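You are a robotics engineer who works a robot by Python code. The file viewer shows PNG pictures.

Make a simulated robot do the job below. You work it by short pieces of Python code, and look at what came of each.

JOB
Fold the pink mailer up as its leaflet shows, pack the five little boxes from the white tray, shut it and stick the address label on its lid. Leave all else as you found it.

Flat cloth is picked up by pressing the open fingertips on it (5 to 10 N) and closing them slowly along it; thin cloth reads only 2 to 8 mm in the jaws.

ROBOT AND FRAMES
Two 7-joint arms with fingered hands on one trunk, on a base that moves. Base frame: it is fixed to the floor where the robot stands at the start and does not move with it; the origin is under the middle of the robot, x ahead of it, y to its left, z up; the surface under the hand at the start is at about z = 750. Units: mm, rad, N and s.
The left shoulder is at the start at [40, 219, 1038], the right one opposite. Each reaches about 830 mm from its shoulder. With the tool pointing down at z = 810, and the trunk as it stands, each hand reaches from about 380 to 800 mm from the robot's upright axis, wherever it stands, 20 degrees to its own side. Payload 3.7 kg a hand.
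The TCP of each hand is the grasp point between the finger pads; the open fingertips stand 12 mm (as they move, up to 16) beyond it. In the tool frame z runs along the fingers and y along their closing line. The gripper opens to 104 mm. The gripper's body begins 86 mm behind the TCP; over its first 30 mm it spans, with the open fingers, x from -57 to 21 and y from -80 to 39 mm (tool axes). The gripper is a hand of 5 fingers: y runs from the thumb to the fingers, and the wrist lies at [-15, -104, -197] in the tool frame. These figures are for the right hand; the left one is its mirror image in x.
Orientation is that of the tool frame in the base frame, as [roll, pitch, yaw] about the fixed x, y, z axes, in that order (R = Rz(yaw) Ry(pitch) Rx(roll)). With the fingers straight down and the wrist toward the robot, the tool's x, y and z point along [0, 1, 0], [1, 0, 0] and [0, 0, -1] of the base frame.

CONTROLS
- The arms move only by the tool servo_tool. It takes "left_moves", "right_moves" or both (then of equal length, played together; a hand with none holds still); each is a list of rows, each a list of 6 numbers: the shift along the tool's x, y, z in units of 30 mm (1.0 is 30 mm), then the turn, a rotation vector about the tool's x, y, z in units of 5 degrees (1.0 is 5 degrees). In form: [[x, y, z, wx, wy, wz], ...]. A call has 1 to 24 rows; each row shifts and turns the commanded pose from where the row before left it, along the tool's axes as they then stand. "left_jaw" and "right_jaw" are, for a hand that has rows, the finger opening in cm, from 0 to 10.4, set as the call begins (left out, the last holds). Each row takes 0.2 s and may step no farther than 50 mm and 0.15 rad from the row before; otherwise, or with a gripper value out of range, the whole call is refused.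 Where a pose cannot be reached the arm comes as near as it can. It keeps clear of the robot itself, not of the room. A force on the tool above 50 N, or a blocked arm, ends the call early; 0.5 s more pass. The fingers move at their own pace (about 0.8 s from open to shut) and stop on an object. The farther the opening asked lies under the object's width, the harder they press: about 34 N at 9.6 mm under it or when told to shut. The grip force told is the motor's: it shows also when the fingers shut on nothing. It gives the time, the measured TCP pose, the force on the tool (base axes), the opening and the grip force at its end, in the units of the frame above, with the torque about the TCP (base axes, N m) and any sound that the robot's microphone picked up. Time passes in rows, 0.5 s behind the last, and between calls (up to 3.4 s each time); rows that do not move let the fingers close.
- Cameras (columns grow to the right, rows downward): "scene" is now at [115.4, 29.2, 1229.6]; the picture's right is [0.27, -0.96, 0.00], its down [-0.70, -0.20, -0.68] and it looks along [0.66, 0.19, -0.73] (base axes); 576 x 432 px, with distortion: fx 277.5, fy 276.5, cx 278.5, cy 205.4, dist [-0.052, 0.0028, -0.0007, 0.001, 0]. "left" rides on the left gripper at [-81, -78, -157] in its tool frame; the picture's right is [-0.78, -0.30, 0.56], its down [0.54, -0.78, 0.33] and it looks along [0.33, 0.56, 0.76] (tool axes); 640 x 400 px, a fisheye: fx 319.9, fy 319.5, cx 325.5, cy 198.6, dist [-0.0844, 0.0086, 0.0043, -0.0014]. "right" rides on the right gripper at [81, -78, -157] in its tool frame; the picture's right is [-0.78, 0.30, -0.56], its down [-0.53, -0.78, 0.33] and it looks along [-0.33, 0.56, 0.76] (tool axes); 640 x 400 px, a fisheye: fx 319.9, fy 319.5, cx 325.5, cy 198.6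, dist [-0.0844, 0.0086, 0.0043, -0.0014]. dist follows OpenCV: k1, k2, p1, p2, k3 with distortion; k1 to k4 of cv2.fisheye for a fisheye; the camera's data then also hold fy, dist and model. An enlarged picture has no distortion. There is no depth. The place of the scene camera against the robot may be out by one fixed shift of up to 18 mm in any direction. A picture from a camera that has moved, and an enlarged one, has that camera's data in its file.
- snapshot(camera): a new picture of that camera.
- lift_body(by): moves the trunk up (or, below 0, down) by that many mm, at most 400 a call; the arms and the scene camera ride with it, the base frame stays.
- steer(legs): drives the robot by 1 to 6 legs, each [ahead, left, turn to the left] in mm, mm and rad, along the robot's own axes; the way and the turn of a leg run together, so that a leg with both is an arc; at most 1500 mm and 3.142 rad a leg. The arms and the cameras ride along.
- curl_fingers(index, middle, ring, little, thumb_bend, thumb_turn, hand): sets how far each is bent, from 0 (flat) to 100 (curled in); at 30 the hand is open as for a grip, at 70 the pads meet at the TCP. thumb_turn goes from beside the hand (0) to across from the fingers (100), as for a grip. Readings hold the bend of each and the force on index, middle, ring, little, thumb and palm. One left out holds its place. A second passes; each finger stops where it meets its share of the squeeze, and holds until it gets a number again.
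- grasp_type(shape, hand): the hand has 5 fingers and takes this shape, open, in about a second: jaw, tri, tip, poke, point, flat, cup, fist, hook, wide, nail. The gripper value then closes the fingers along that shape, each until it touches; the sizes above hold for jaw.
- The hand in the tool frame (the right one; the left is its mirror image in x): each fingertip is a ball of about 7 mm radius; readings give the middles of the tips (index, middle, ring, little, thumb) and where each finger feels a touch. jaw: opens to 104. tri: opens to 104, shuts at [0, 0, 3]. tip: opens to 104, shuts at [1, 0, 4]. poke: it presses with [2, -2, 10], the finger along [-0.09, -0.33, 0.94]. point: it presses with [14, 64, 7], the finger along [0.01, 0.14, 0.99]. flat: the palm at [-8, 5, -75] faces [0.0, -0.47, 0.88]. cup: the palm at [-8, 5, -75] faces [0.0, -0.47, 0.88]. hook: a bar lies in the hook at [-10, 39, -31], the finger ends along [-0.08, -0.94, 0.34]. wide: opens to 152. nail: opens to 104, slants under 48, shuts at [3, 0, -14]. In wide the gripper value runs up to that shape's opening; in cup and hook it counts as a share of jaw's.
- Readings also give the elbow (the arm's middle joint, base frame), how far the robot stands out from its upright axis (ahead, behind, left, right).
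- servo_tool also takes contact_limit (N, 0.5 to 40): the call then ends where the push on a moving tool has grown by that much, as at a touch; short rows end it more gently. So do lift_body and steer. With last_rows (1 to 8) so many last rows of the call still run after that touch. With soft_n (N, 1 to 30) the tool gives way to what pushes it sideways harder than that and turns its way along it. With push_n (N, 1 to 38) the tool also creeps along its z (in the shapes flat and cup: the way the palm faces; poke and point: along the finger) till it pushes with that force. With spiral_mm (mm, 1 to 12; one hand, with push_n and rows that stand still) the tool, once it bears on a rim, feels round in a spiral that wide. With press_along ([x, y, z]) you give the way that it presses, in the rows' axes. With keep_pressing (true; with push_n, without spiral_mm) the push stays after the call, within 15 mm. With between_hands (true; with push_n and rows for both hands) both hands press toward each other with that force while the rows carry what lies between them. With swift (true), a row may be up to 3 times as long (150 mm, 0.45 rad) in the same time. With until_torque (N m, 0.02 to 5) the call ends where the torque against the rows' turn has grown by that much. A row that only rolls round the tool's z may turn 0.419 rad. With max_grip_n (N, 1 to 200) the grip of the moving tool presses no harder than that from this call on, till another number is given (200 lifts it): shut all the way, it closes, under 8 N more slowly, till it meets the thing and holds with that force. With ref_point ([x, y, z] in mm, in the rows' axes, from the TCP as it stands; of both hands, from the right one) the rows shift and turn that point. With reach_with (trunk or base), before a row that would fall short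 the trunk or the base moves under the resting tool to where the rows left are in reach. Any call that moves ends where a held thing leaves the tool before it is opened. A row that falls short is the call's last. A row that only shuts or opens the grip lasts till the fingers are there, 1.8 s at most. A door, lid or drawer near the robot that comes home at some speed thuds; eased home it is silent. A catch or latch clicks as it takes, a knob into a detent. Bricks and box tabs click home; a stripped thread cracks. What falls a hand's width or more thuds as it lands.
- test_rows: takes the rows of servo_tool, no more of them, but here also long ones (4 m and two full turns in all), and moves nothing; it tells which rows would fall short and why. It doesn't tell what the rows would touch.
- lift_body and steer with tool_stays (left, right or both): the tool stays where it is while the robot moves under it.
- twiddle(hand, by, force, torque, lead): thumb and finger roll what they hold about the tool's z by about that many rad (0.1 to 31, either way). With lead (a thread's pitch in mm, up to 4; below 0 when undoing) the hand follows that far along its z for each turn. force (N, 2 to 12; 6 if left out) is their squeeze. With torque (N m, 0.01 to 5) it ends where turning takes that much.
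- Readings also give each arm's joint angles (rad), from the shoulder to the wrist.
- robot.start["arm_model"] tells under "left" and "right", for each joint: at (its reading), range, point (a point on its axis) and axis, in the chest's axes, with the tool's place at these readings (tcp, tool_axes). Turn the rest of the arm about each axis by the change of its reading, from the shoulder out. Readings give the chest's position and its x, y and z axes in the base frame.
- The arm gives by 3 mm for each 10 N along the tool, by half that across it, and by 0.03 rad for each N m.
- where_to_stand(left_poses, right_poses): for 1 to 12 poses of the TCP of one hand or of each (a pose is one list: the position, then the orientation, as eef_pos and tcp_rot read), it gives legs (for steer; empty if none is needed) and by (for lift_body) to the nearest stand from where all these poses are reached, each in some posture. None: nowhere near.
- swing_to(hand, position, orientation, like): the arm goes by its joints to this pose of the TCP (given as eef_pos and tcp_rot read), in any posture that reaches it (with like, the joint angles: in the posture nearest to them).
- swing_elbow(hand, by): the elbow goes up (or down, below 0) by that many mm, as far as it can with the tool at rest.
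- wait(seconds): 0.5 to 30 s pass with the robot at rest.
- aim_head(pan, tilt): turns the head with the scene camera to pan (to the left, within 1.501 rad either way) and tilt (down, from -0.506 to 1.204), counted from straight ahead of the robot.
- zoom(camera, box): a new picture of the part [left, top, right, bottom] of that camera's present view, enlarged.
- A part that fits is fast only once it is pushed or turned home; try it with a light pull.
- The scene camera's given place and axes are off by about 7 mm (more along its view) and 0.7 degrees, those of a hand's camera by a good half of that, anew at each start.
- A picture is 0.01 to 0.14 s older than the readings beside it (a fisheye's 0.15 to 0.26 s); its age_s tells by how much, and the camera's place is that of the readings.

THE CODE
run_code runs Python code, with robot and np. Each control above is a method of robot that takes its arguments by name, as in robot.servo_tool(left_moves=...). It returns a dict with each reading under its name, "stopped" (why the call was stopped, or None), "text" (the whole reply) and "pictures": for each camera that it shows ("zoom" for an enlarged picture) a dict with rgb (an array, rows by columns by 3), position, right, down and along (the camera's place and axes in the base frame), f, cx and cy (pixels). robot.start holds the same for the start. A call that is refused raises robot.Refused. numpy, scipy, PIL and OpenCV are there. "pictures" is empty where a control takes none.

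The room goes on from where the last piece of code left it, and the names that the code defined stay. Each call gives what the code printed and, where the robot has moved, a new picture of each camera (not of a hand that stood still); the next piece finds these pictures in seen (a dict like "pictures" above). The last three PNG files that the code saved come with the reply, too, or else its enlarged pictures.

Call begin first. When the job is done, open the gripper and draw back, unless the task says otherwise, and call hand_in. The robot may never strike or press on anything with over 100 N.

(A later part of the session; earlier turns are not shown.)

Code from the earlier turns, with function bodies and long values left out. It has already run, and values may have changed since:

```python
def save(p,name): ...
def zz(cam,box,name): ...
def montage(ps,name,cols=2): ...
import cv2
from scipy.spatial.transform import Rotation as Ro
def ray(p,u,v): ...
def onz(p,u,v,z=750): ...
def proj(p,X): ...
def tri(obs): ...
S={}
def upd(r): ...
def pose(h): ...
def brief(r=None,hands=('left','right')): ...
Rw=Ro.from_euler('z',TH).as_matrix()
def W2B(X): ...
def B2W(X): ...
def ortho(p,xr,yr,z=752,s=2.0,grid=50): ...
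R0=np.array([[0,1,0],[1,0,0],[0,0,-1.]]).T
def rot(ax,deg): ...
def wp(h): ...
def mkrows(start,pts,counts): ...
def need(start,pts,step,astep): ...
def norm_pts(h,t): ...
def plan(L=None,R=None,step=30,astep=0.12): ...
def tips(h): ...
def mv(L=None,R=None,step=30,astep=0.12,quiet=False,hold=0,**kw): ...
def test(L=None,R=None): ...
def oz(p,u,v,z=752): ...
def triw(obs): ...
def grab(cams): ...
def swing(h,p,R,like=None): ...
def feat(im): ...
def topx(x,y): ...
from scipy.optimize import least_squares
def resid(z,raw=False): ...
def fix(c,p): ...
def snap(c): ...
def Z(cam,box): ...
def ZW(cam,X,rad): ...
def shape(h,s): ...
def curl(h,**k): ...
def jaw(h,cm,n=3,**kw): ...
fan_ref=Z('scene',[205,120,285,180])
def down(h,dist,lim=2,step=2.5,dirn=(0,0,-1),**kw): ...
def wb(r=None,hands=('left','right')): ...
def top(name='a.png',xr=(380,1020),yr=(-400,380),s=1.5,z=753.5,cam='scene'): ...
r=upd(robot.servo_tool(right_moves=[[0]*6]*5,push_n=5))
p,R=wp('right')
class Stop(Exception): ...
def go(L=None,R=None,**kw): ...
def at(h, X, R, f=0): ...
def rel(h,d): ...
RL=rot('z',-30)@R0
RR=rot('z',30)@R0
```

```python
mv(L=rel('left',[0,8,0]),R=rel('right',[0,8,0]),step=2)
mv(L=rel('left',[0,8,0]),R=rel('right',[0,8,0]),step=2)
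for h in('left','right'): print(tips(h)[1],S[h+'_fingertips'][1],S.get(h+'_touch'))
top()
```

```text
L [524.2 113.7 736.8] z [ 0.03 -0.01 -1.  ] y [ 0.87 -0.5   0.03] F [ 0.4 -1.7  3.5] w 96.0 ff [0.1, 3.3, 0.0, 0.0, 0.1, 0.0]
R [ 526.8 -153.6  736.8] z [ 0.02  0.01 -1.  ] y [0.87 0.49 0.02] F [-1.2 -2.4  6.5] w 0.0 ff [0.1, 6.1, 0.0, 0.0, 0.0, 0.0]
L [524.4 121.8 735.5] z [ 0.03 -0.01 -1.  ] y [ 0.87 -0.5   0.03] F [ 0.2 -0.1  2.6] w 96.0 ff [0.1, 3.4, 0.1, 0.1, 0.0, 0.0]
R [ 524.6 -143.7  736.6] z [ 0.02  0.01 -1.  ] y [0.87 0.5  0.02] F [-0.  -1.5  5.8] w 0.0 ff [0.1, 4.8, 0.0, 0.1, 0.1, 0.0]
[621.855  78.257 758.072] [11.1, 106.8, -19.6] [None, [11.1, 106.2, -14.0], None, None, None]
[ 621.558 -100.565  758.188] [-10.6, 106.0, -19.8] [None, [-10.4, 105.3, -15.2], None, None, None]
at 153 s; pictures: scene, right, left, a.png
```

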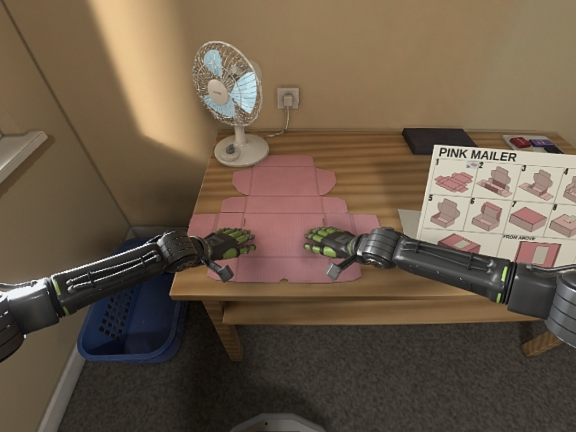

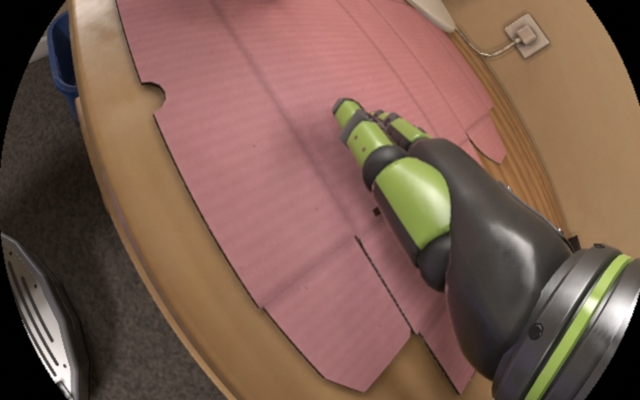

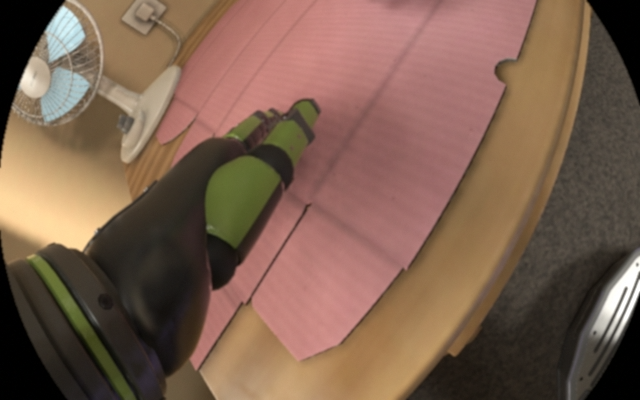

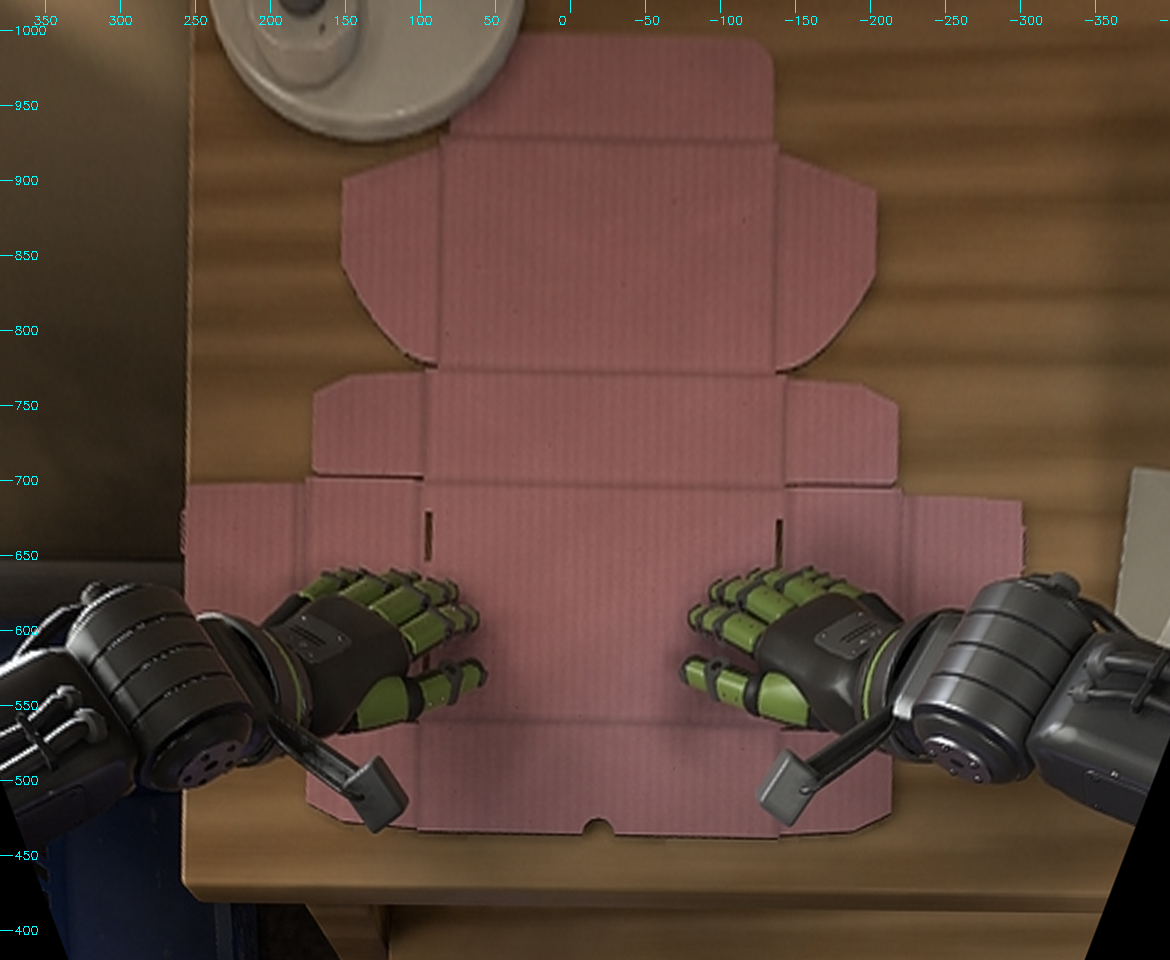

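```python
def F(h): return np.array(S[h+'_contact_force'])@Rw
def dv(L=None,R=None,n=3,**kw):
    # plain relative shift (work frame) of the commanded pose
    a={}
    for h,d in(('left',L),('right',R)):
        if d is not None:
            p,Rr=wp(h); a[h+'_moves']=[[float(x) for x in Rr.T@np.array(d,float)/n/30]+[0,0,0]]*n
    r=upd(robot.servo_tool(**a,**kw)); wb(r,tuple(k[:-6] for k in a)); return r
for k in range(5):
    dl=-min(4,max(0,(13-F('left')[2])*0.7)); dr=-min(4,max(0,(13-F('right')[2])*0.7))
    if dl>-0.7 and dr>-0.7: break
    dv(L=[0,0,dl],R=[0,0,dr],n=2)
dv(L=[-10,-3,0],R=[-10,-3,0],n=4)
dv(L=[-10,-3,0],R=[-10,-3,0],n=4)
for h in('left','right'): print(tips(h)[1],S[h+'_fingertips'][1],S.get(h+'_touch'))
top(); montage([fan_ref,Z('scene',[205,120,285,180])],'b.png')
```

```text
L [523.5 123.3 733.7] z [ 0.03 -0.01 -1.  ] y [ 0.87 -0.5   0.03] F [-0.2 -0.4  5. ] w 96.0 ff [0.0, 5.3, 0.1, 0.1, 0.0, 0.0]
R [ 524.7 -143.3  733.7] z [ 0.02  0.01 -1.  ] y [0.87 0.5  0.02] F [-2.9 -2.6  8.5] w 0.0 ff [0.1, 8.2, 0.0, 0.1, 0.1, 0.0]
L [523.8 123.9 731.8] z [ 0.04 -0.02 -1.  ] y [ 0.87 -0.5   0.04] F [-0.9  0.5  8.5] w 96.0 ff [0.1, 7.9, 0.0, 0.0, 0.0, 0.0]
R [ 525.1 -143.4  732.7] z [ 0.03  0.02 -1.  ] y [0.87 0.5  0.04] F [-3.2 -3.3  8.8] w 0.0 ff [0.0, 9.6, 0.0, 0.0, 0.0, 0.1]
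L [525.  123.3 730.1] z [ 0.05 -0.02 -1.  ] y [ 0.87 -0.5   0.05] F [-2.   0.8 10.2] w 96.0 ff [0.2, 9.8, 0.2, 0.1, 0.1, 0.0]
R [ 524.7 -143.9  730.9] z [ 0.04  0.02 -1.  ] y [0.87 0.5  0.05] F [-3.7 -3.2 11.9] w 0.0 ff [0.0, 11.9, 0.1, 0.0, 0.0, 0.1]
L [524.9 122.5 730.5] z [ 0.06 -0.03 -1.  ] y [ 0.86 -0.5   0.07] F [-2.5  1.5 12.5] w 96.0 ff [0.0, 12.5, 0.1, 0.0, 0.1, 0.0]
R [ 525.7 -142.7  731.4] z [ 0.04  0.02 -1.  ] y [0.87 0.5  0.05] F [-0.6 -2.7 11. ] w 0.0 ff [0.1, 11.8, 0.0, 0.0, 0.0, 0.0]
L [524.7 122.6 730.1] z [ 0.06 -0.03 -1.  ] y [ 0.87 -0.5   0.06] F [-1.2  1.1 12.3] w 96.0 ff [0.1, 11.6, 0.1, 0.1, 0.0, 0.1]
R [ 524.7 -143.1  732.2] z [ 0.05  0.02 -1.  ] y [0.87 0.5  0.05] F [-3.4 -4.  12.4] w 0.0 ff [0.0, 13.3, 0.0, 0.0, 0.0, 0.1]
L [518.  121.7 729.8] z [ 0.06 -0.02 -1.  ] y [ 0.87 -0.49  0.06] F [ 3.6  0.6 11.7] w 96.0 ff [0.2, 11.0, 0.2, 0.1, 0.0, 0.0]
R [ 519.4 -143.2  731.9] z [ 0.04  0.02 -1.  ] y [0.87 0.5  0.04] F [ 3.8  0.3 11.2] w 0.0 ff [0.2, 11.1, 0.4, 0.0, 0.1, 0.0]
L [509.4 117.1 731.1] z [ 0.06 -0.03 -1.  ] y [ 0.87 -0.48  0.07] F [ 3.1  0.9 12.5] w 96.0 ff [0.1, 12.7, 0.1, 0.1, 0.1, 0.0]
R [ 508.9 -146.   732.9] z [ 0.04  0.02 -1.  ] y [0.86 0.5  0.05] F [ 2.1  0.1 13.4] w 0.0 ff [0.0, 13.7, 0.0, 0.0, 0.0, 0.1]
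[605.384  75.222 758.656] [10.0, 105.9, -20.4] [None, [9.3, 105.6, -15.0], None, None, None]
[ 604.181 -101.693  758.158] [-9.5, 105.8, -20.0] [None, [-9.2, 106.0, -14.7], None, None, None]
at 159 s; pictures: scene, right, left, a.png, b.png
```

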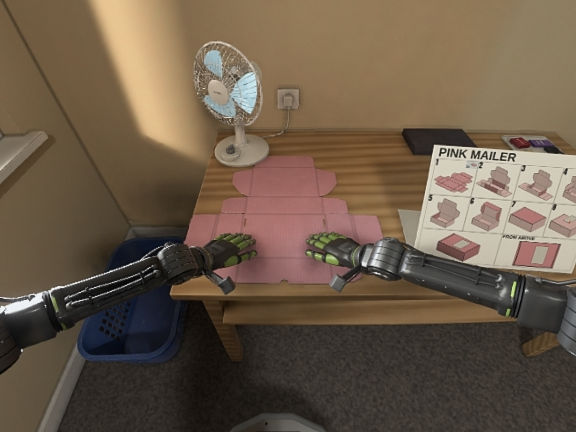

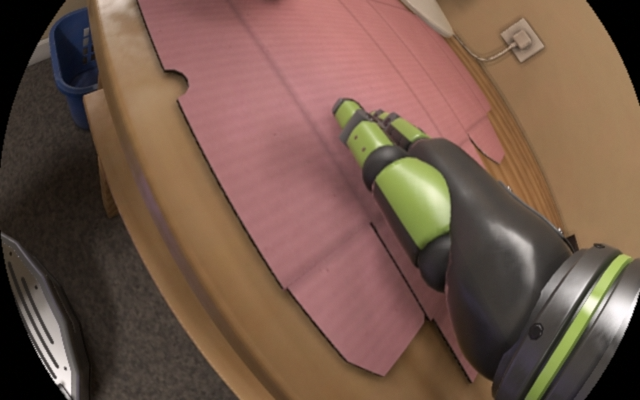

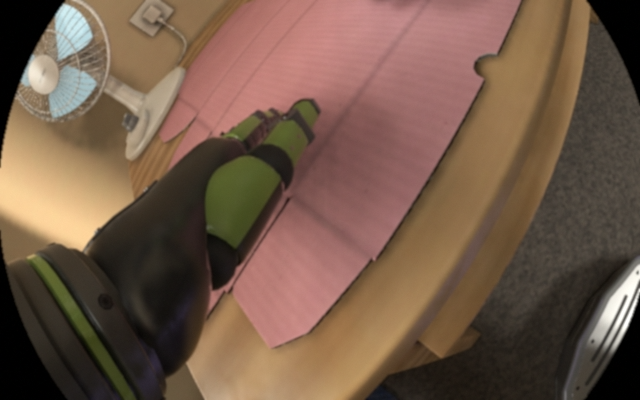

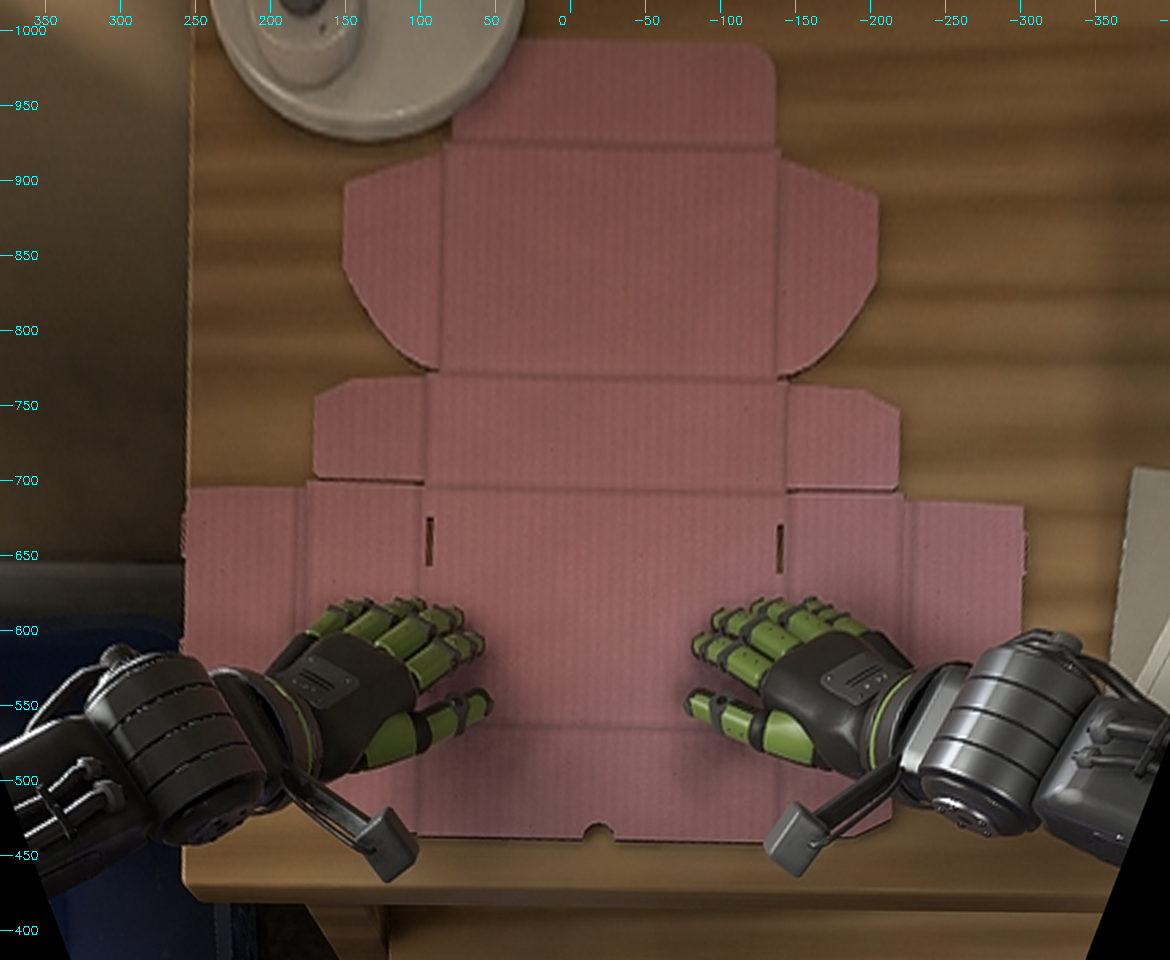

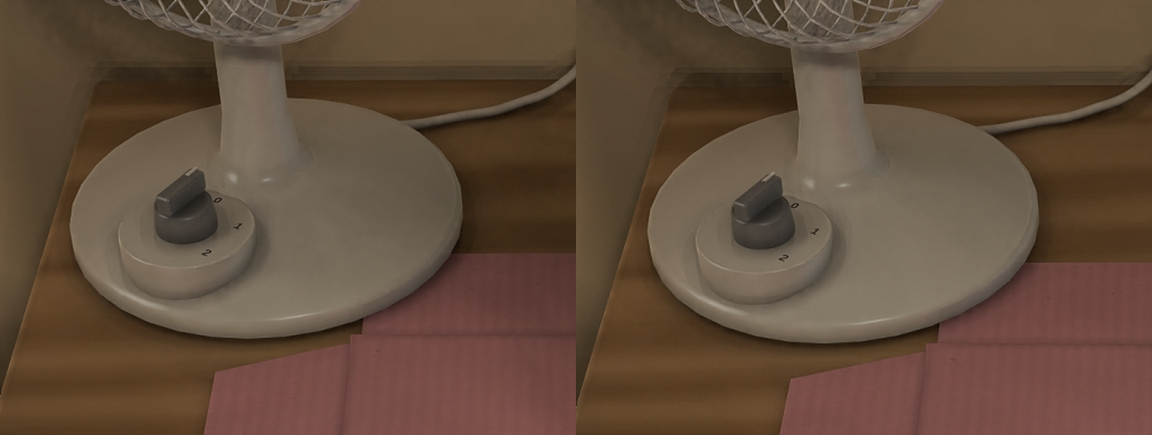

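```python
go(L=rel('left',[0,0,70]),R=rel('right',[0,0,70]))
shape('left','poke'); shape('right','poke'); upd(robot.wait(seconds=1))
go(L=at('left',(715,215,830),R0),R=at('right',(702,-255,830),R0))
print(B2W(S['right_elbow']))
go(L=at('left',(715,215,768),R0),R=at('right',(702,-255,768),R0))
down('left',20,lim=2.5,step=1.5); down('right',20,lim=2.5,step=1.5)
for h in('left','right'): print(tips(h)[0],S[h+'_fingertips'][0],S.get(h+'_touch'))
dv(L=[-15,0,0],R=[-15,0,0],n=6)
dv(L=[-15,0,0],R=[-15,0,0],n=6)
for h in('left','right'): print(tips(h)[0],S[h+'_fingertips'][0],S.get(h+'_touch'))
top(); montage([fan_ref,Z('scene',[205,120,285,180])],'b.png')
```

```text
[ 320.051 -344.474 1094.8  ]
STOP: stopped in row 9 (left hand): the force on the tool changed by as much as was asked; the commanded pose now li
  > left hand out of reach, approached as far as the arm can: row 8 (row 8: the arm is stretched; short by 3.0 mm and 0.0 rad)
L [713.7 216.2 761.1] z [ 0.  0. -1.] y [1. 0. 0.] F [-1.5 -1.   1.8] w 0.0 ff [1.9, 0.0, 0.0, 0.0, 0.0, 0.0]
STOP: stopped in row 9 (right hand): the force on the tool changed by as much as was asked; the commanded pose now l
R [ 700.1 -256.   759.9] z [-0.    0.01 -1.  ] y [ 1. -0. -0.] F [-0.3 -1.5  0. ] w 0.0 ff [0.0, 0.0, 0.0, 0.0, 0.1, 0.0]
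[715.058 213.753 758.399] [-2.1, 1.5, 2.8] [[-5.1, 3.7, 11.5], None, None, None, None]
[ 699.361 -253.068  758.116] [2.9, -0.7, 1.8] [None, [-9.2, 106.0, -14.7], None, None, None]
L [696.8 215.  761.2] z [ 0.  0. -1.] y [1. 0. 0.] F [ 0.   0.8 -0.1] w 0.0 ff [0.1, 0.1, 0.0, 0.0, 0.0, 0.1]
R [ 683.8 -257.8  760.9] z [-0.    0.01 -1.  ] y [ 1. -0. -0.] F [0.2 0.3 0.8] w 0.0 ff [0.9, 0.0, 0.0, 0.1, 0.1, 0.1]
L [681.8 217.1 762.8] z [ 0.  0. -1.] y [1. 0. 0.] F [ 1.1 -0.5  0.5] w 0.0 ff [1.5, 0.0, 0.0, 0.0, 0.1, 0.0]
R [ 669.7 -257.1  763. ] z [-0.    0.01 -1.  ] y [ 1. -0. -0.] F [-0.   0.6  2.1] w 0.0 ff [2.7, 0.0, 0.0, 0.0, 0.0, 0.0]
[682.73  215.166 759.499] [-1.9, 0.9, 3.3] [[0.0, 1.7, 10.4], None, None, None, None]
[ 669.929 -254.662  760.112] [2.4, 0.2, 2.9] [[0.9, 0.5, 8.8], None, None, None, None]
at 177 s; pictures: scene, right, left, a.png, b.png
```

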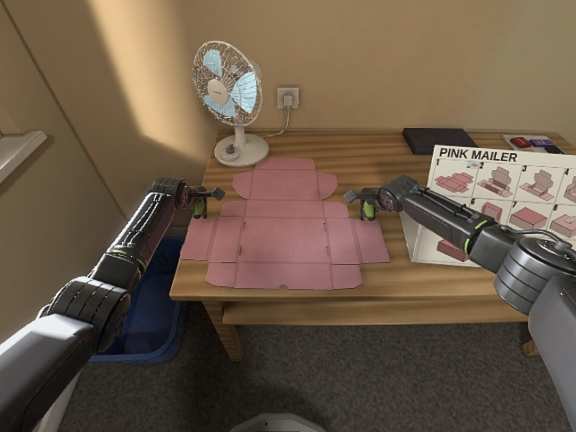

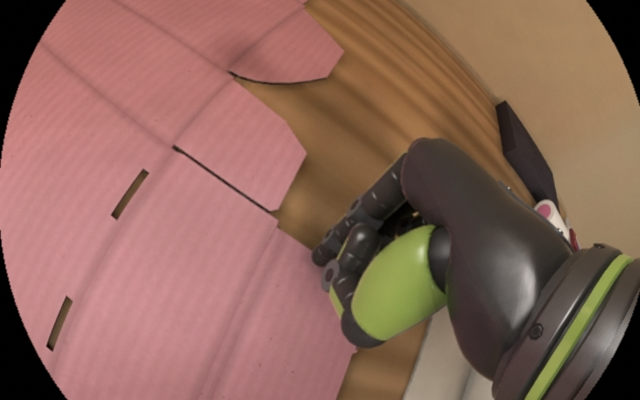

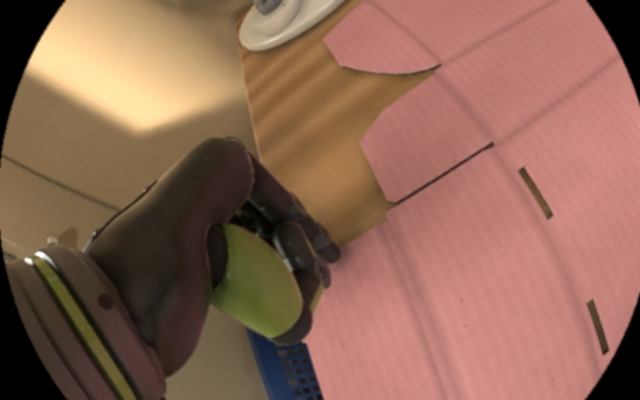

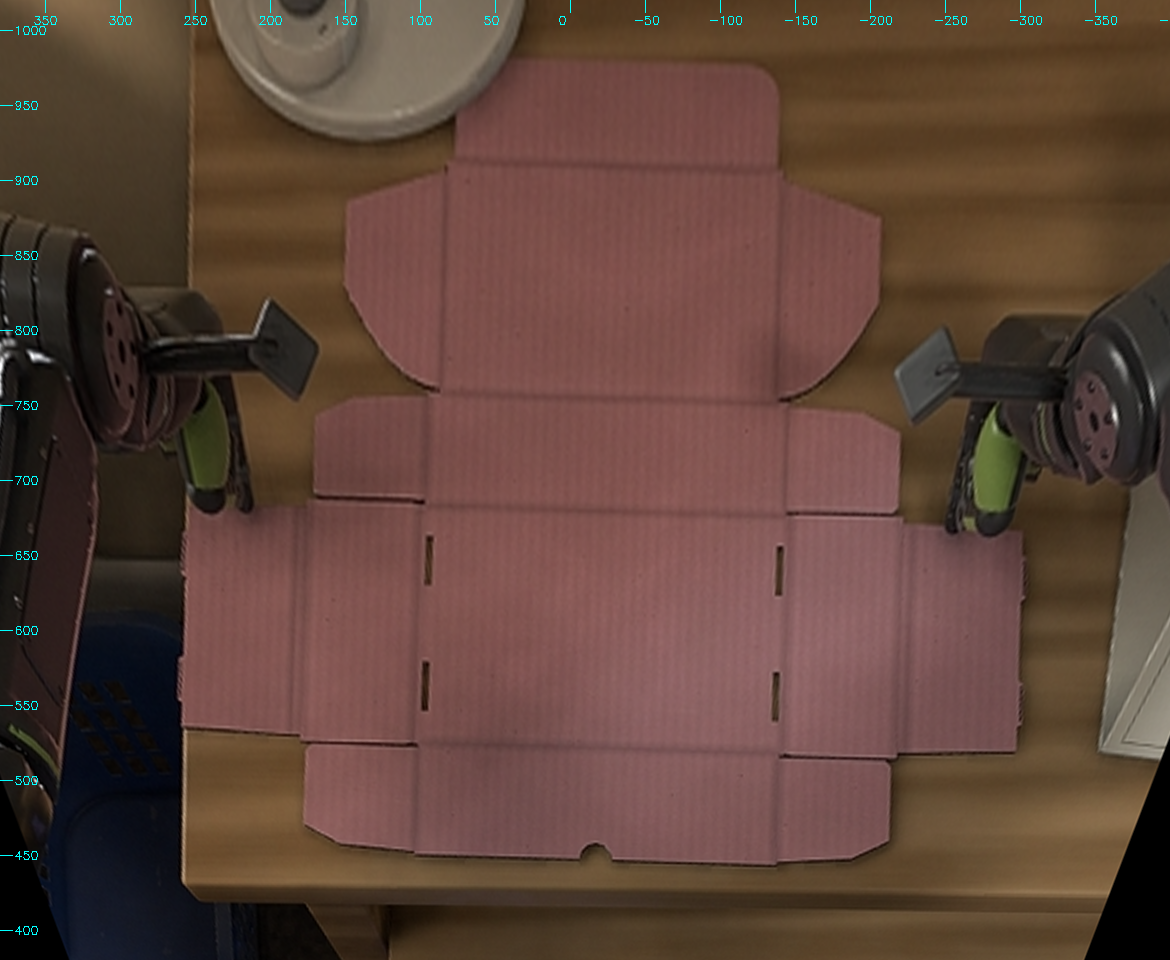

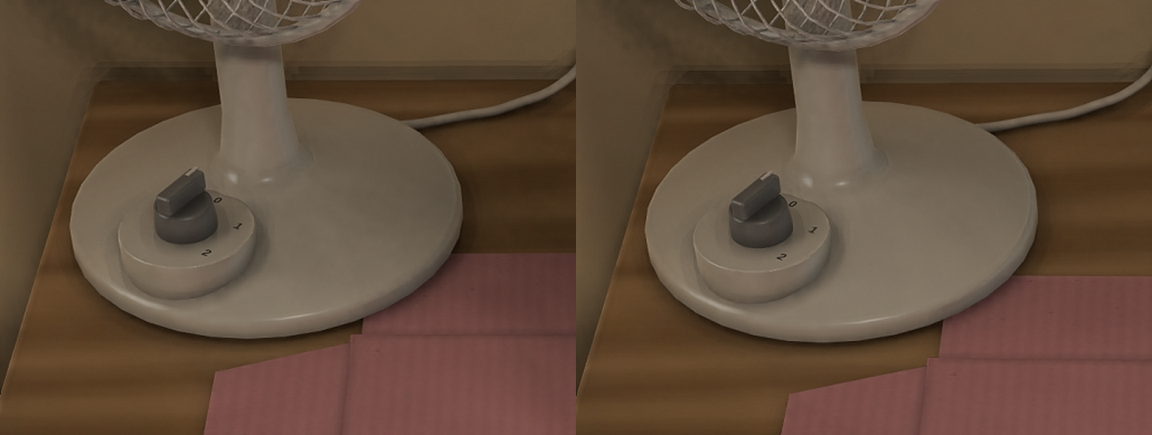

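```python
dv(L=[10,0,2],R=[10,0,2],n=3)
down('left',10,lim=2.5,step=1.5); down('right',10,lim=2.5,step=1.5)
for h in('left','right'): print(tips(h)[0])
dv(L=[-36,0,0],R=[-24,0,0],n=12,push_n=4)
for h in('left','right'): print(tips(h)[0])
dv(L=[-30,0,0],R=[-30,0,0],n=12,push_n=4)
for h in('left','right'): print(tips(h)[0],S[h+'_fingertips'][0],S.get(h+'_touch'))
top(xr=(340,1000)); montage([fan_ref,Z('scene',[205,120,285,180])],'b.png')
```

```text
L [691.4 215.9 765.2] z [ 0. -0. -1.] y [1. 0. 0.] F [-0.2 -0.4  0.5] w 0.0 ff [0.0, 0.0, 0.0, 0.0, 0.1, 0.1]
R [ 679.  -257.9  762.1] z [-0.    0.01 -1.  ] y [ 1. -0. -0.] F [-0.4 -0.2 -0.7] w 0.0 ff [0.0, 0.1, 0.0, 0.0, 0.1, 0.1]
STOP: stopped in row 6 (left hand): the force on the tool changed by as much as was asked; the commanded pose now li
L [691.7 215.3 760.3] z [ 0.  0. -1.] y [1. 0. 0.] F [-0.6  0.1 -0.6] w 0.0 ff [0.0, 0.0, 0.1, 0.1, 0.1, 0.0]
STOP: stopped in row 5 (right hand): the force on the tool changed by as much as was asked; the commanded pose now l
R [ 680.  -256.6  761.9] z [-0.    0.01 -1.  ] y [ 1. -0. -0.] F [ 0.4  0.6 -0.8] w 0.0 ff [0.1, 0.1, 0.0, 0.0, 0.0, 0.1]
[692.266 212.287 757.097]
[ 680.292 -254.747  758.509]
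L [655.1 215.4 760.1] z [ 0. -0. -1.] y [ 1. -0.  0.] F [ 2.  -1.2  4.9] w 0.0 ff [5.3, 0.0, 0.1, 0.0, 0.0, 0.0]
R [ 653.9 -259.7  760.8] z [ 0.  0. -1.] y [ 1. -0.  0.] F [1.1 0.2 3. ] w 0.0 ff [2.6, 0.0, 0.1, 0.0, 0.1, 0.0]
[656.665 213.862 756.207]
[ 651.941 -256.345  758.715]
L [626.2 216.6 761.5] z [ 0. -0. -1.] y [1. 0. 0.] F [ 0.8 -0.9  3.2] w 0.0 ff [2.9, 0.0, 0.0, 0.0, 0.0, 0.1]
R [ 624.1 -257.2  762.6] z [ 0.  0. -1.] y [ 1. -0.  0.] F [0.9 1.  1.8] w 0.0 ff [2.3, 0.1, 0.1, 0.0, 0.0, 0.1]
[629.258 214.09  758.21 ] [-2.5, 3.0, 3.3] [[-3.0, 2.2, 10.4], None, None, None, None]
[ 626.699 -254.974  758.513] [2.2, 2.6, 4.1] [[2.5, 3.8, 11.4], None, None, None, None]
at 187 s; pictures: scene, right, left, a.png, b.png
```

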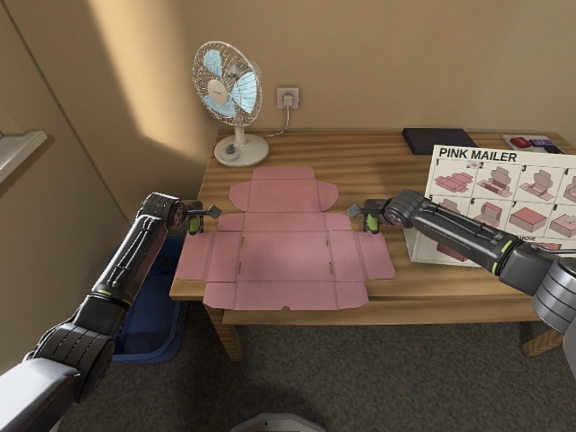

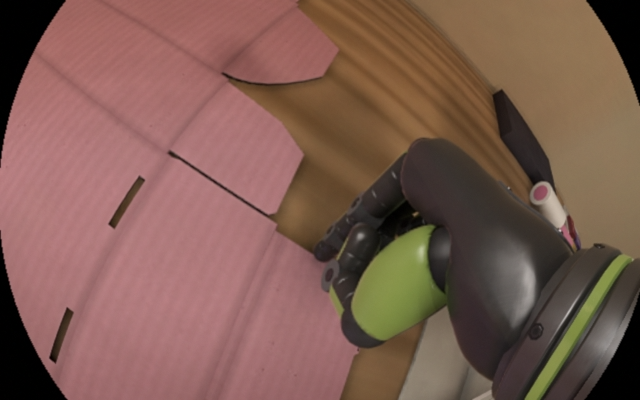

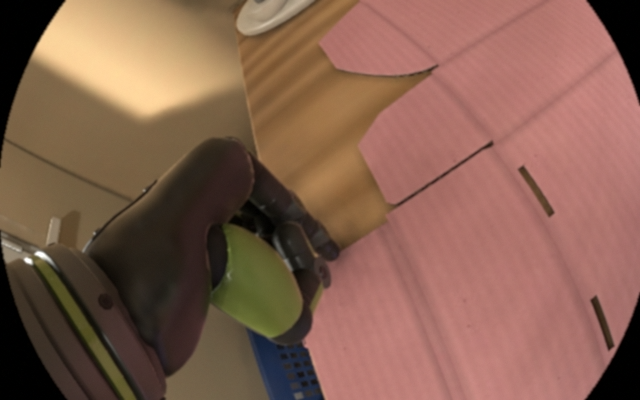

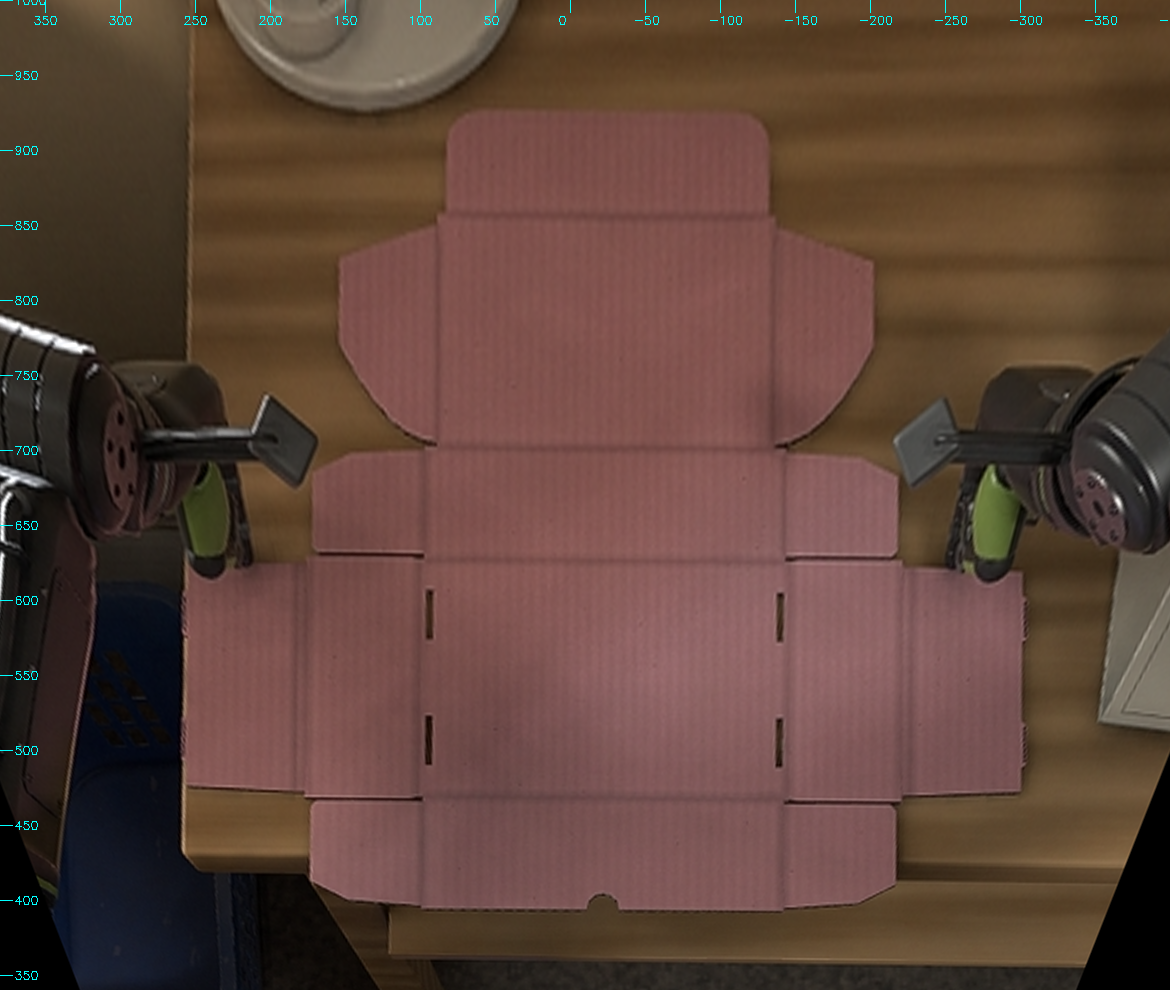

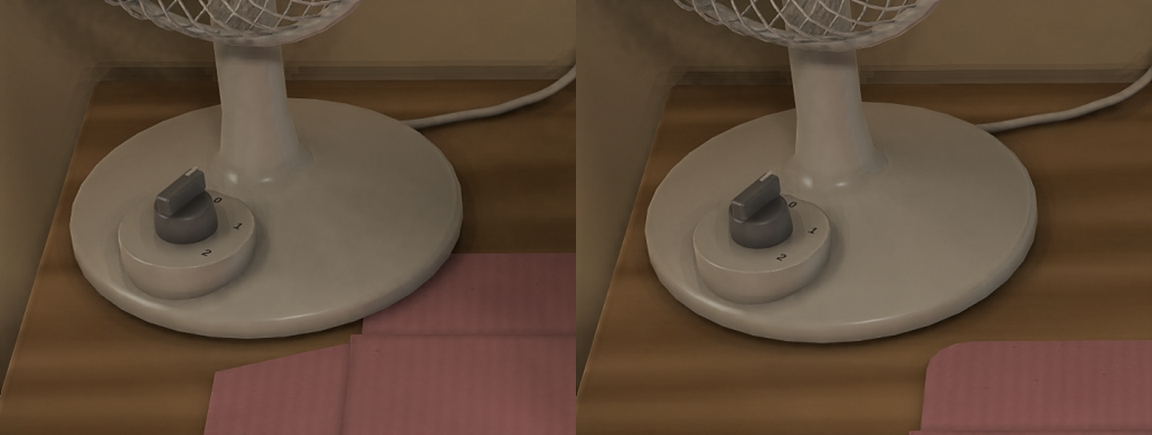

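```python
go(L=rel('left',[5,0,90]),R=rel('right',[5,0,90]))
RL=rot('z',-65)@R0
go(L=at('left',(590,-15,850),RL),R=((400,-200,870),rot('z',15)@R0))
shape('right','flat'); upd(robot.wait(seconds=1))
RR=rot('z',15)@R0
test(R=[at('right',(360,-23,800),RR,1),at('right',(360,-23,738),RR,1),at('right',(413,-23,738),RR,1)])
def hold(h,X,Rh,n=10,f=0,zc=761):
    go(**{h[0].upper():at(h,(X[0],X[1],zc+10),Rh,f)})
    down(h,20,lim=2.5,step=2,quiet=True)
    r=upd(robot.servo_tool(**{h+'_moves':[[0]*6]*6},push_n=n,keep_pressing=True)); wb(r,(h,)); print('tip',tips(h)[f])
hold('left',(590,-15),RL)
```

```text
every row is in reach
right fingertips at the last pose, as now bent (base frame): [[295.0, 736.0, 738.0], [316.0, 720.0, 737.0], [314.0, 696.0, 738.0], [305.0, 668.0, 754.0], [251.0, 749.0, 764.0]]
STOP: stopped in row 8 (left hand): the force on the tool changed by as much as was asked; the commanded pose now li
L [591.7 -16.1 765.1] z [ 0.  0. -1.] y [ 0.42 -0.91 -0.  ] F [-0.   1.2  1.9] w 0.0 ff [1.6, 0.0, 0.1, 0.0, 0.1, 0.1]
L [592.3 -16.6 763.4] z [ 0.01 -0.   -1.  ] y [ 0.42 -0.91  0.01] F [-0.2 -2.4  9.5] w 0.0 ff [9.4, 0.0, 0.0, 0.0, 0.0, 0.0]
tip [589.158 -16.614 761.183]
at 199 s; pictures: scene, right, left
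```

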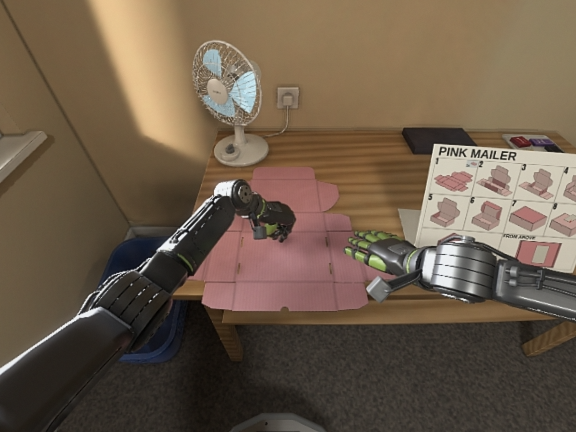

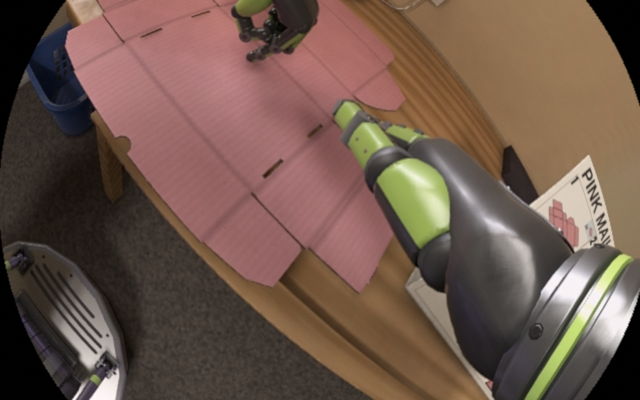

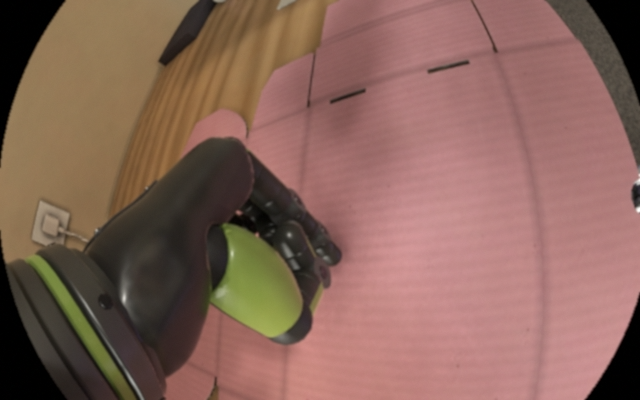

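```python
def arcpt(c,out,th,r,off=8.5):
    # c: point on the crease, out: horizontal unit vector along the flat flap
    t=np.radians(th); out=np.array(out,float); up=np.array([0,0,1.])
    e=out*np.cos(t)+up*np.sin(t); n=out*np.sin(t)-up*np.cos(t)
    return np.array(c,float)+r*e+off*n
go(R=[at('right',(360,-45,830),RR,1),at('right',(360,-45,736),RR,1)])
r=mv(R=at('right',(412,-45,736),RR,1),step=5,contact_limit=5)
cF=(468,-45,752.5)
for th in(15,30,45):
    r=mv(R=at('right',arcpt(cF,(-1,0,0),th,57),RR,1),step=4,contact_limit=8); print(th,tips('right')[1],S['right_touch'] if S.get('right_touch') else '', np.round(F('left'),1))
    if r['stopped']: break
save(ZW('scene',(500,-20,770),260),'a.png')
```

```text
R [302.9 -61.2 715.5] z [-0.01 -0.   -1.  ] y [ 0.97  0.26 -0.01] F [-4.6 -1.2 -1.9] w 0.0 ff [0.0, 2.9, 1.1, 0.1, 0.0, 0.1]
R [307.5 -60.  741.5] z [-0.    0.01 -1.  ] y [ 0.97  0.26 -0.  ] F [-2.9 -0.2 -3.4] w 0.0 ff [0.0, 3.1, 0.7, 0.0, 0.0, 0.1]
15 [412.964 -43.142 761.264] [None, [-12.4, 92.1, -45.6], [-32.7, 85.9, -45.5], None, None] [ 0.7  0.  12.2]
R [308.7 -62.3 753.5] z [ 0.  0. -1.] y [0.97 0.26 0.  ] F [-2.4 -0.4 -1.5] w 0.0 ff [0.1, 0.0, 3.4, 0.1, 0.1, 0.0]
30 [415.552 -44.378 775.748] [None, None, [-32.6, 87.1, -44.1], None, None] [ 0.5  3.  10.2]
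R [314.4 -63.1 765.6] z [ 0.01 -0.   -1.  ] y [0.97 0.25 0.01] F [-4.2 -0.9 -2.3] w 0.0 ff [0.0, 0.0, 4.3, 0.0, 0.1, 0.0]
45 [420.885 -46.409 786.144] [None, None, [-34.2, 87.0, -45.1], None, None] [ 2.6  2.9 10.7]
at 210 s; pictures: scene, right, left, a.png
```

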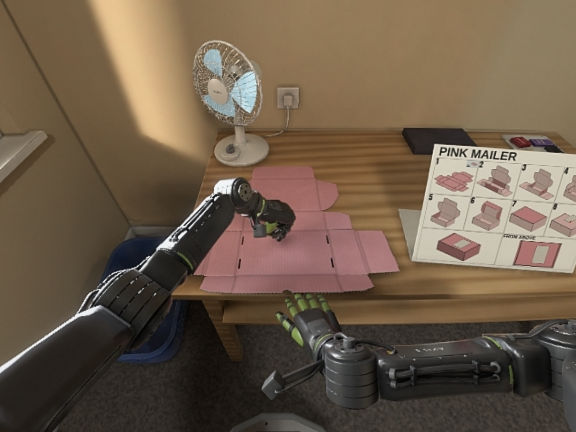

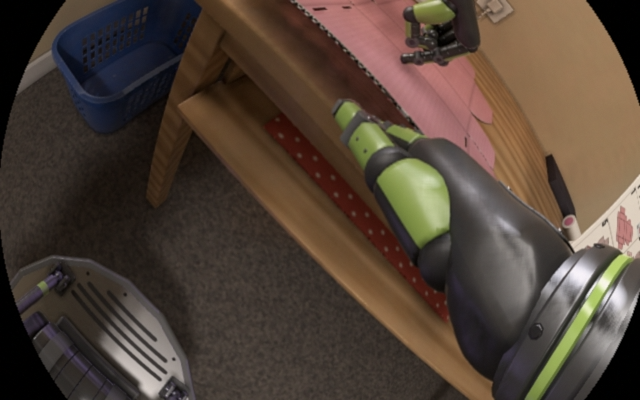

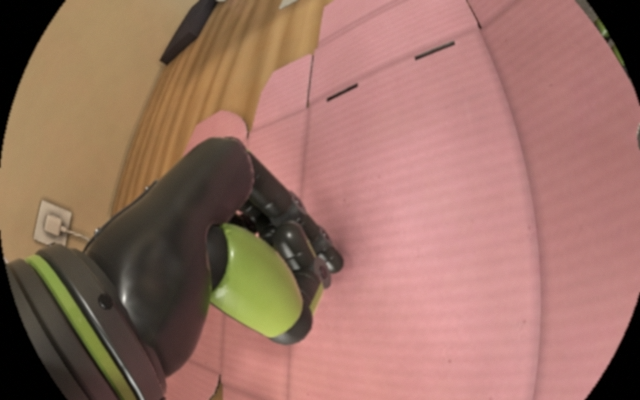

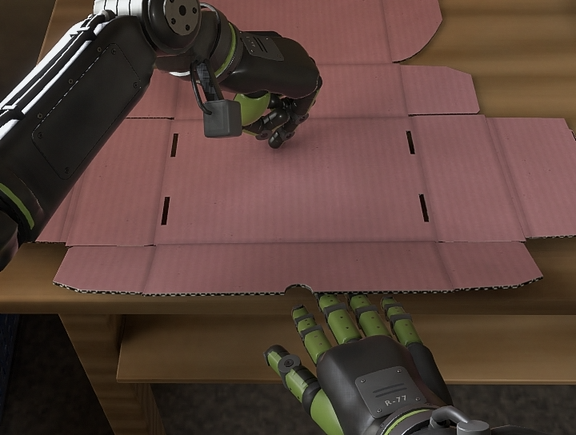

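```python
HX,HY=79.5,122.
# panel: parent, hinge origin (flat coords), outward direction, outline (flat coords)
PAN={'base':(None,None,None,[(-HX,-HY),(HX,-HY),(HX,HY),(-HX,HY)]),
 'F':('base',(-HX,0),(-1,0),[(-HX,120),(-154,120),(-154,-120),(-HX,-120)]),
 'B':('base',(HX,0),(1,0),[(HX,120),(154,120),(154,-120),(HX,-120)]),
 'lid':('B',(154,0),(1,0),[(154,112),(309.5,112),(309.5,-112),(154,-112)]),
 'tuck':('lid',(309.5,0),(1,0),[(309.5,107),(360,107),(373,102),(379,88),(379,-88),(373,-102),(360,-107),(309.5,-107)])}
for nm,sg in(('L',1),('R',-1)):
    PAN['F'+nm]=('F',(0,120*sg),(0,sg),[(-82,120*sg),(-82,195*sg),(-137,195*sg),(-149,170*sg),(-152,120*sg)])
    PAN['B'+nm]=('B',(0,120*sg),(0,sg),[(83,120*sg),(83,195*sg),(137,195*sg),(150,170*sg),(153,120*sg)])
    PAN['o'+nm]=('base',(0,HY*sg),(0,sg),[(-80,HY*sg),(-80,198.5*sg),(80,198.5*sg),(80,HY*sg)])
    PAN['s'+nm]=('o'+nm,(0,198.5*sg),(0,sg),[(-76,198.5*sg),(-76,205.5*sg),(76,205.5*sg),(76,198.5*sg)])
    PAN['i'+nm]=('s'+nm,(0,205.5*sg),(0,sg),[(-76,205.5*sg),(-74,278.5*sg),(74,278.5*sg),(76,205.5*sg)])
    PAN['d'+nm]=('lid',(0,112*sg),(0,sg),[(156,112*sg),(160,127*sg),(175,147*sg),(224,178*sg),(280,178*sg),(302,112*sg)])
BX=dict(x=547.5,y=-23.,z=752.5,yaw=0.,pitch=0.,roll=0.); BX.update({k:0. for k in PAN if k!='base'})
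def ptf(name,B):
    if name=='base':
        return Ro.from_euler('xyz',[B['roll'],B['pitch'],B['yaw']],degrees=True).as_matrix(),np.array([B['x'],B['y'],B['z']])
    par,o,d,_=PAN[name]; Rp,tp=ptf(par,B); o=np.array([*o,0.]); ax=np.cross([*d,0.],[0,0,1.])
    Rh=Ro.from_rotvec(ax*np.radians(B[name])).as_matrix()
    return Rp@Rh,tp+Rp@(o-Rh@o)
def bp(name,a,b,c=0.,B=None):
    Rr,t=ptf(name,B or BX); return Rr@np.array([a,b,c],float)+t
def draw(p,B=None,scale=1.0,col=(0,255,255),marks=None):
    im=p['rgb'].copy()
    if scale!=1: im=cv2.resize(im,None,fx=scale,fy=scale,interpolation=cv2.INTER_CUBIC)
    def P(X): return (proj(p,W2B(np.array(X)))+0.5)*scale-0.5
    for n,(par,o,d,ol) in PAN.items():
        pts=[bp(n,a,b,0,B) for a,b in ol]; pts.append(pts[0]); Q=[]
        for u,v in zip(pts[:-1],pts[1:]): Q+=[u+(v-u)*t for t in np.linspace(0,1,6)]
        Q=np.array(Q)
        if ((W2B(Q)-p['position'])@p['along']).min()<10: continue
        cv2.polylines(im,[(P(Q)*16).astype(np.int32)],False,col,1,cv2.LINE_AA,4)
    for m in marks or []:
        cv2.circle(im,tuple(int(t) for t in P([m])[0]),4,(255,255,0),1)
    return im
def fit(obs,free,prior=0.002):
    # obs: (picture,u,v,panel,a,b)
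    rs=[ray(o[0],o[1],o[2]) for o in obs]; x0=np.array([BX[k] for k in free])
    def f(x):
        B=dict(BX); B.update(zip(free,x))
        return np.concatenate([np.cross(W2B(bp(o[3],o[4],o[5],0,B))-r[0],r[1]) for o,r in zip(obs,rs)]+[(x-x0)*prior])
    s=least_squares(f,x0); BX.update({k:float(v) for k,v in zip(free,s.x)})
    print({k:round(BX[k],1) for k in free},'res',np.round(np.linalg.norm(s.fun[:3*len(obs)].reshape(-1,3),axis=1),1))
pa=ZW('scene',(500,-20,770),260); pb=snap('left')
fit([(pa,175,145,'base',42,117),(pa,165,211,'base',-42,117),(pa,410,142,'base',42,-117),(pa,423,208,'base',-42,-117),
     (pb,342,93,'base',42,-117),(pb,435,51,'base',-42,-117),(pa,55,284,'FL',-137,195),(pa,542,277,'FR',-137,-195),(pa,141,293,'F',-154,120),(pa,450,289,'F',-154,-120)],['x','y','z','yaw','pitch','F'])
montage([draw(pa,scale=1.5),draw(pb,scale=1.5)],'a.png')
```

```text
{'x': 550.4, 'y': -23.6, 'z': 762.3, 'yaw': 0.2, 'pitch': 7.6, 'F': 21.9} res [1.5 1.  1.5 1.3 2.2 3.2 1.5 0.7 2.4 1.9]
at 210 s; pictures: a.png
```

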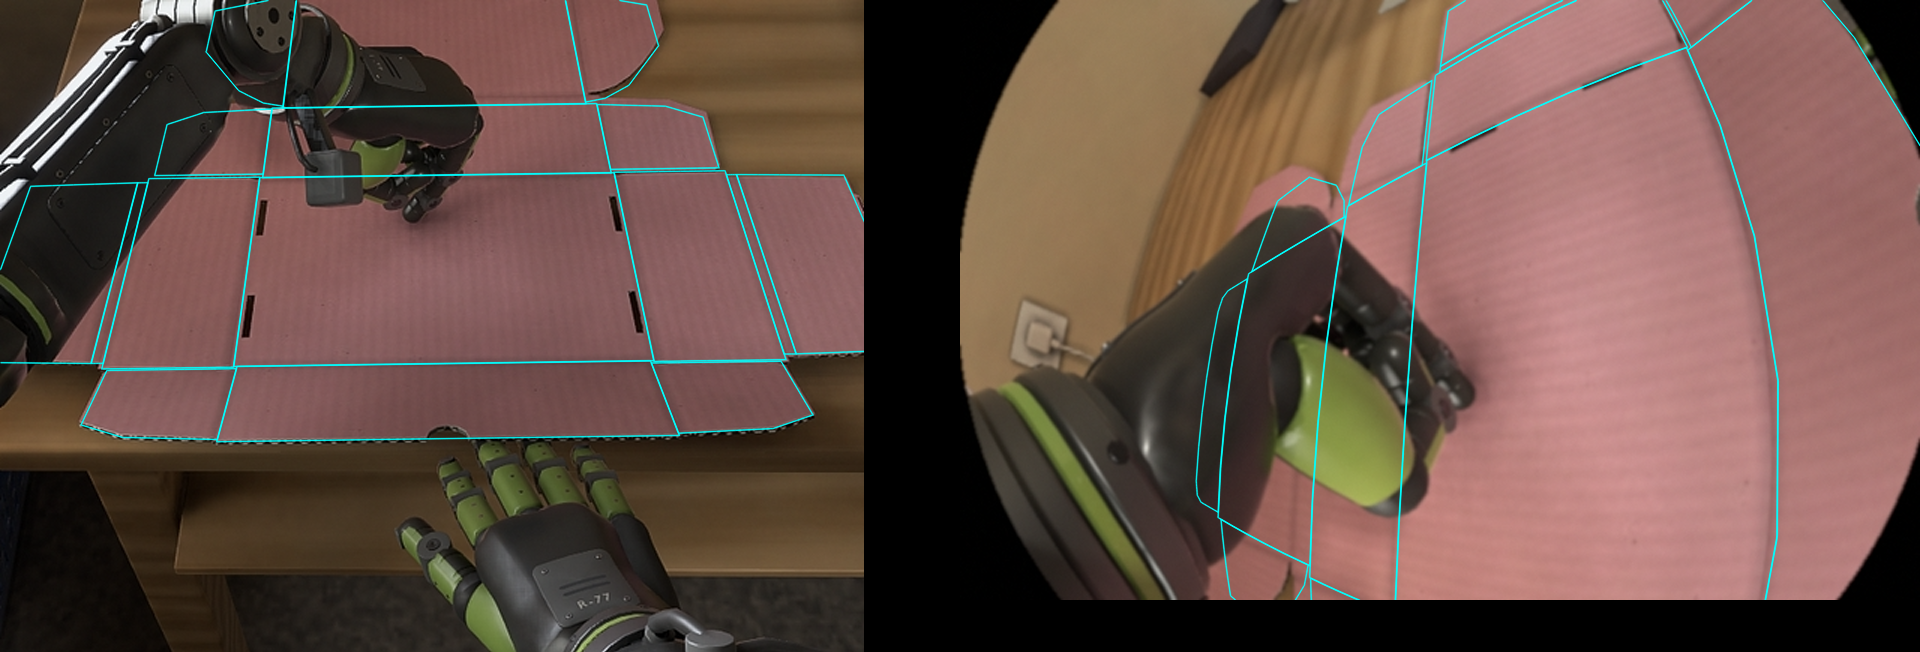

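```python
go(R=at('right',(370,-45,760),RR,1),step=8)
pa=ZW('scene',(500,-20,770),260)
BX.update(pitch=0,z=752.5,F=10)
montage([draw(pa,scale=1.5),draw(snap('right'),scale=1.5)],'a.png')
test(L=at('left',(540,-25,765),rot('z',-90)@R0))
```

```text
every row is in reach
left fingertips at the last pose, as now bent (base frame): [[441.0, 735.0, 760.0], [453.0, 735.0, 807.0], [469.0, 740.0, 815.0], [482.0, 743.0, 822.0], [439.0, 732.0, 801.0]]
at 212 s; pictures: scene, right, left, a.png
```

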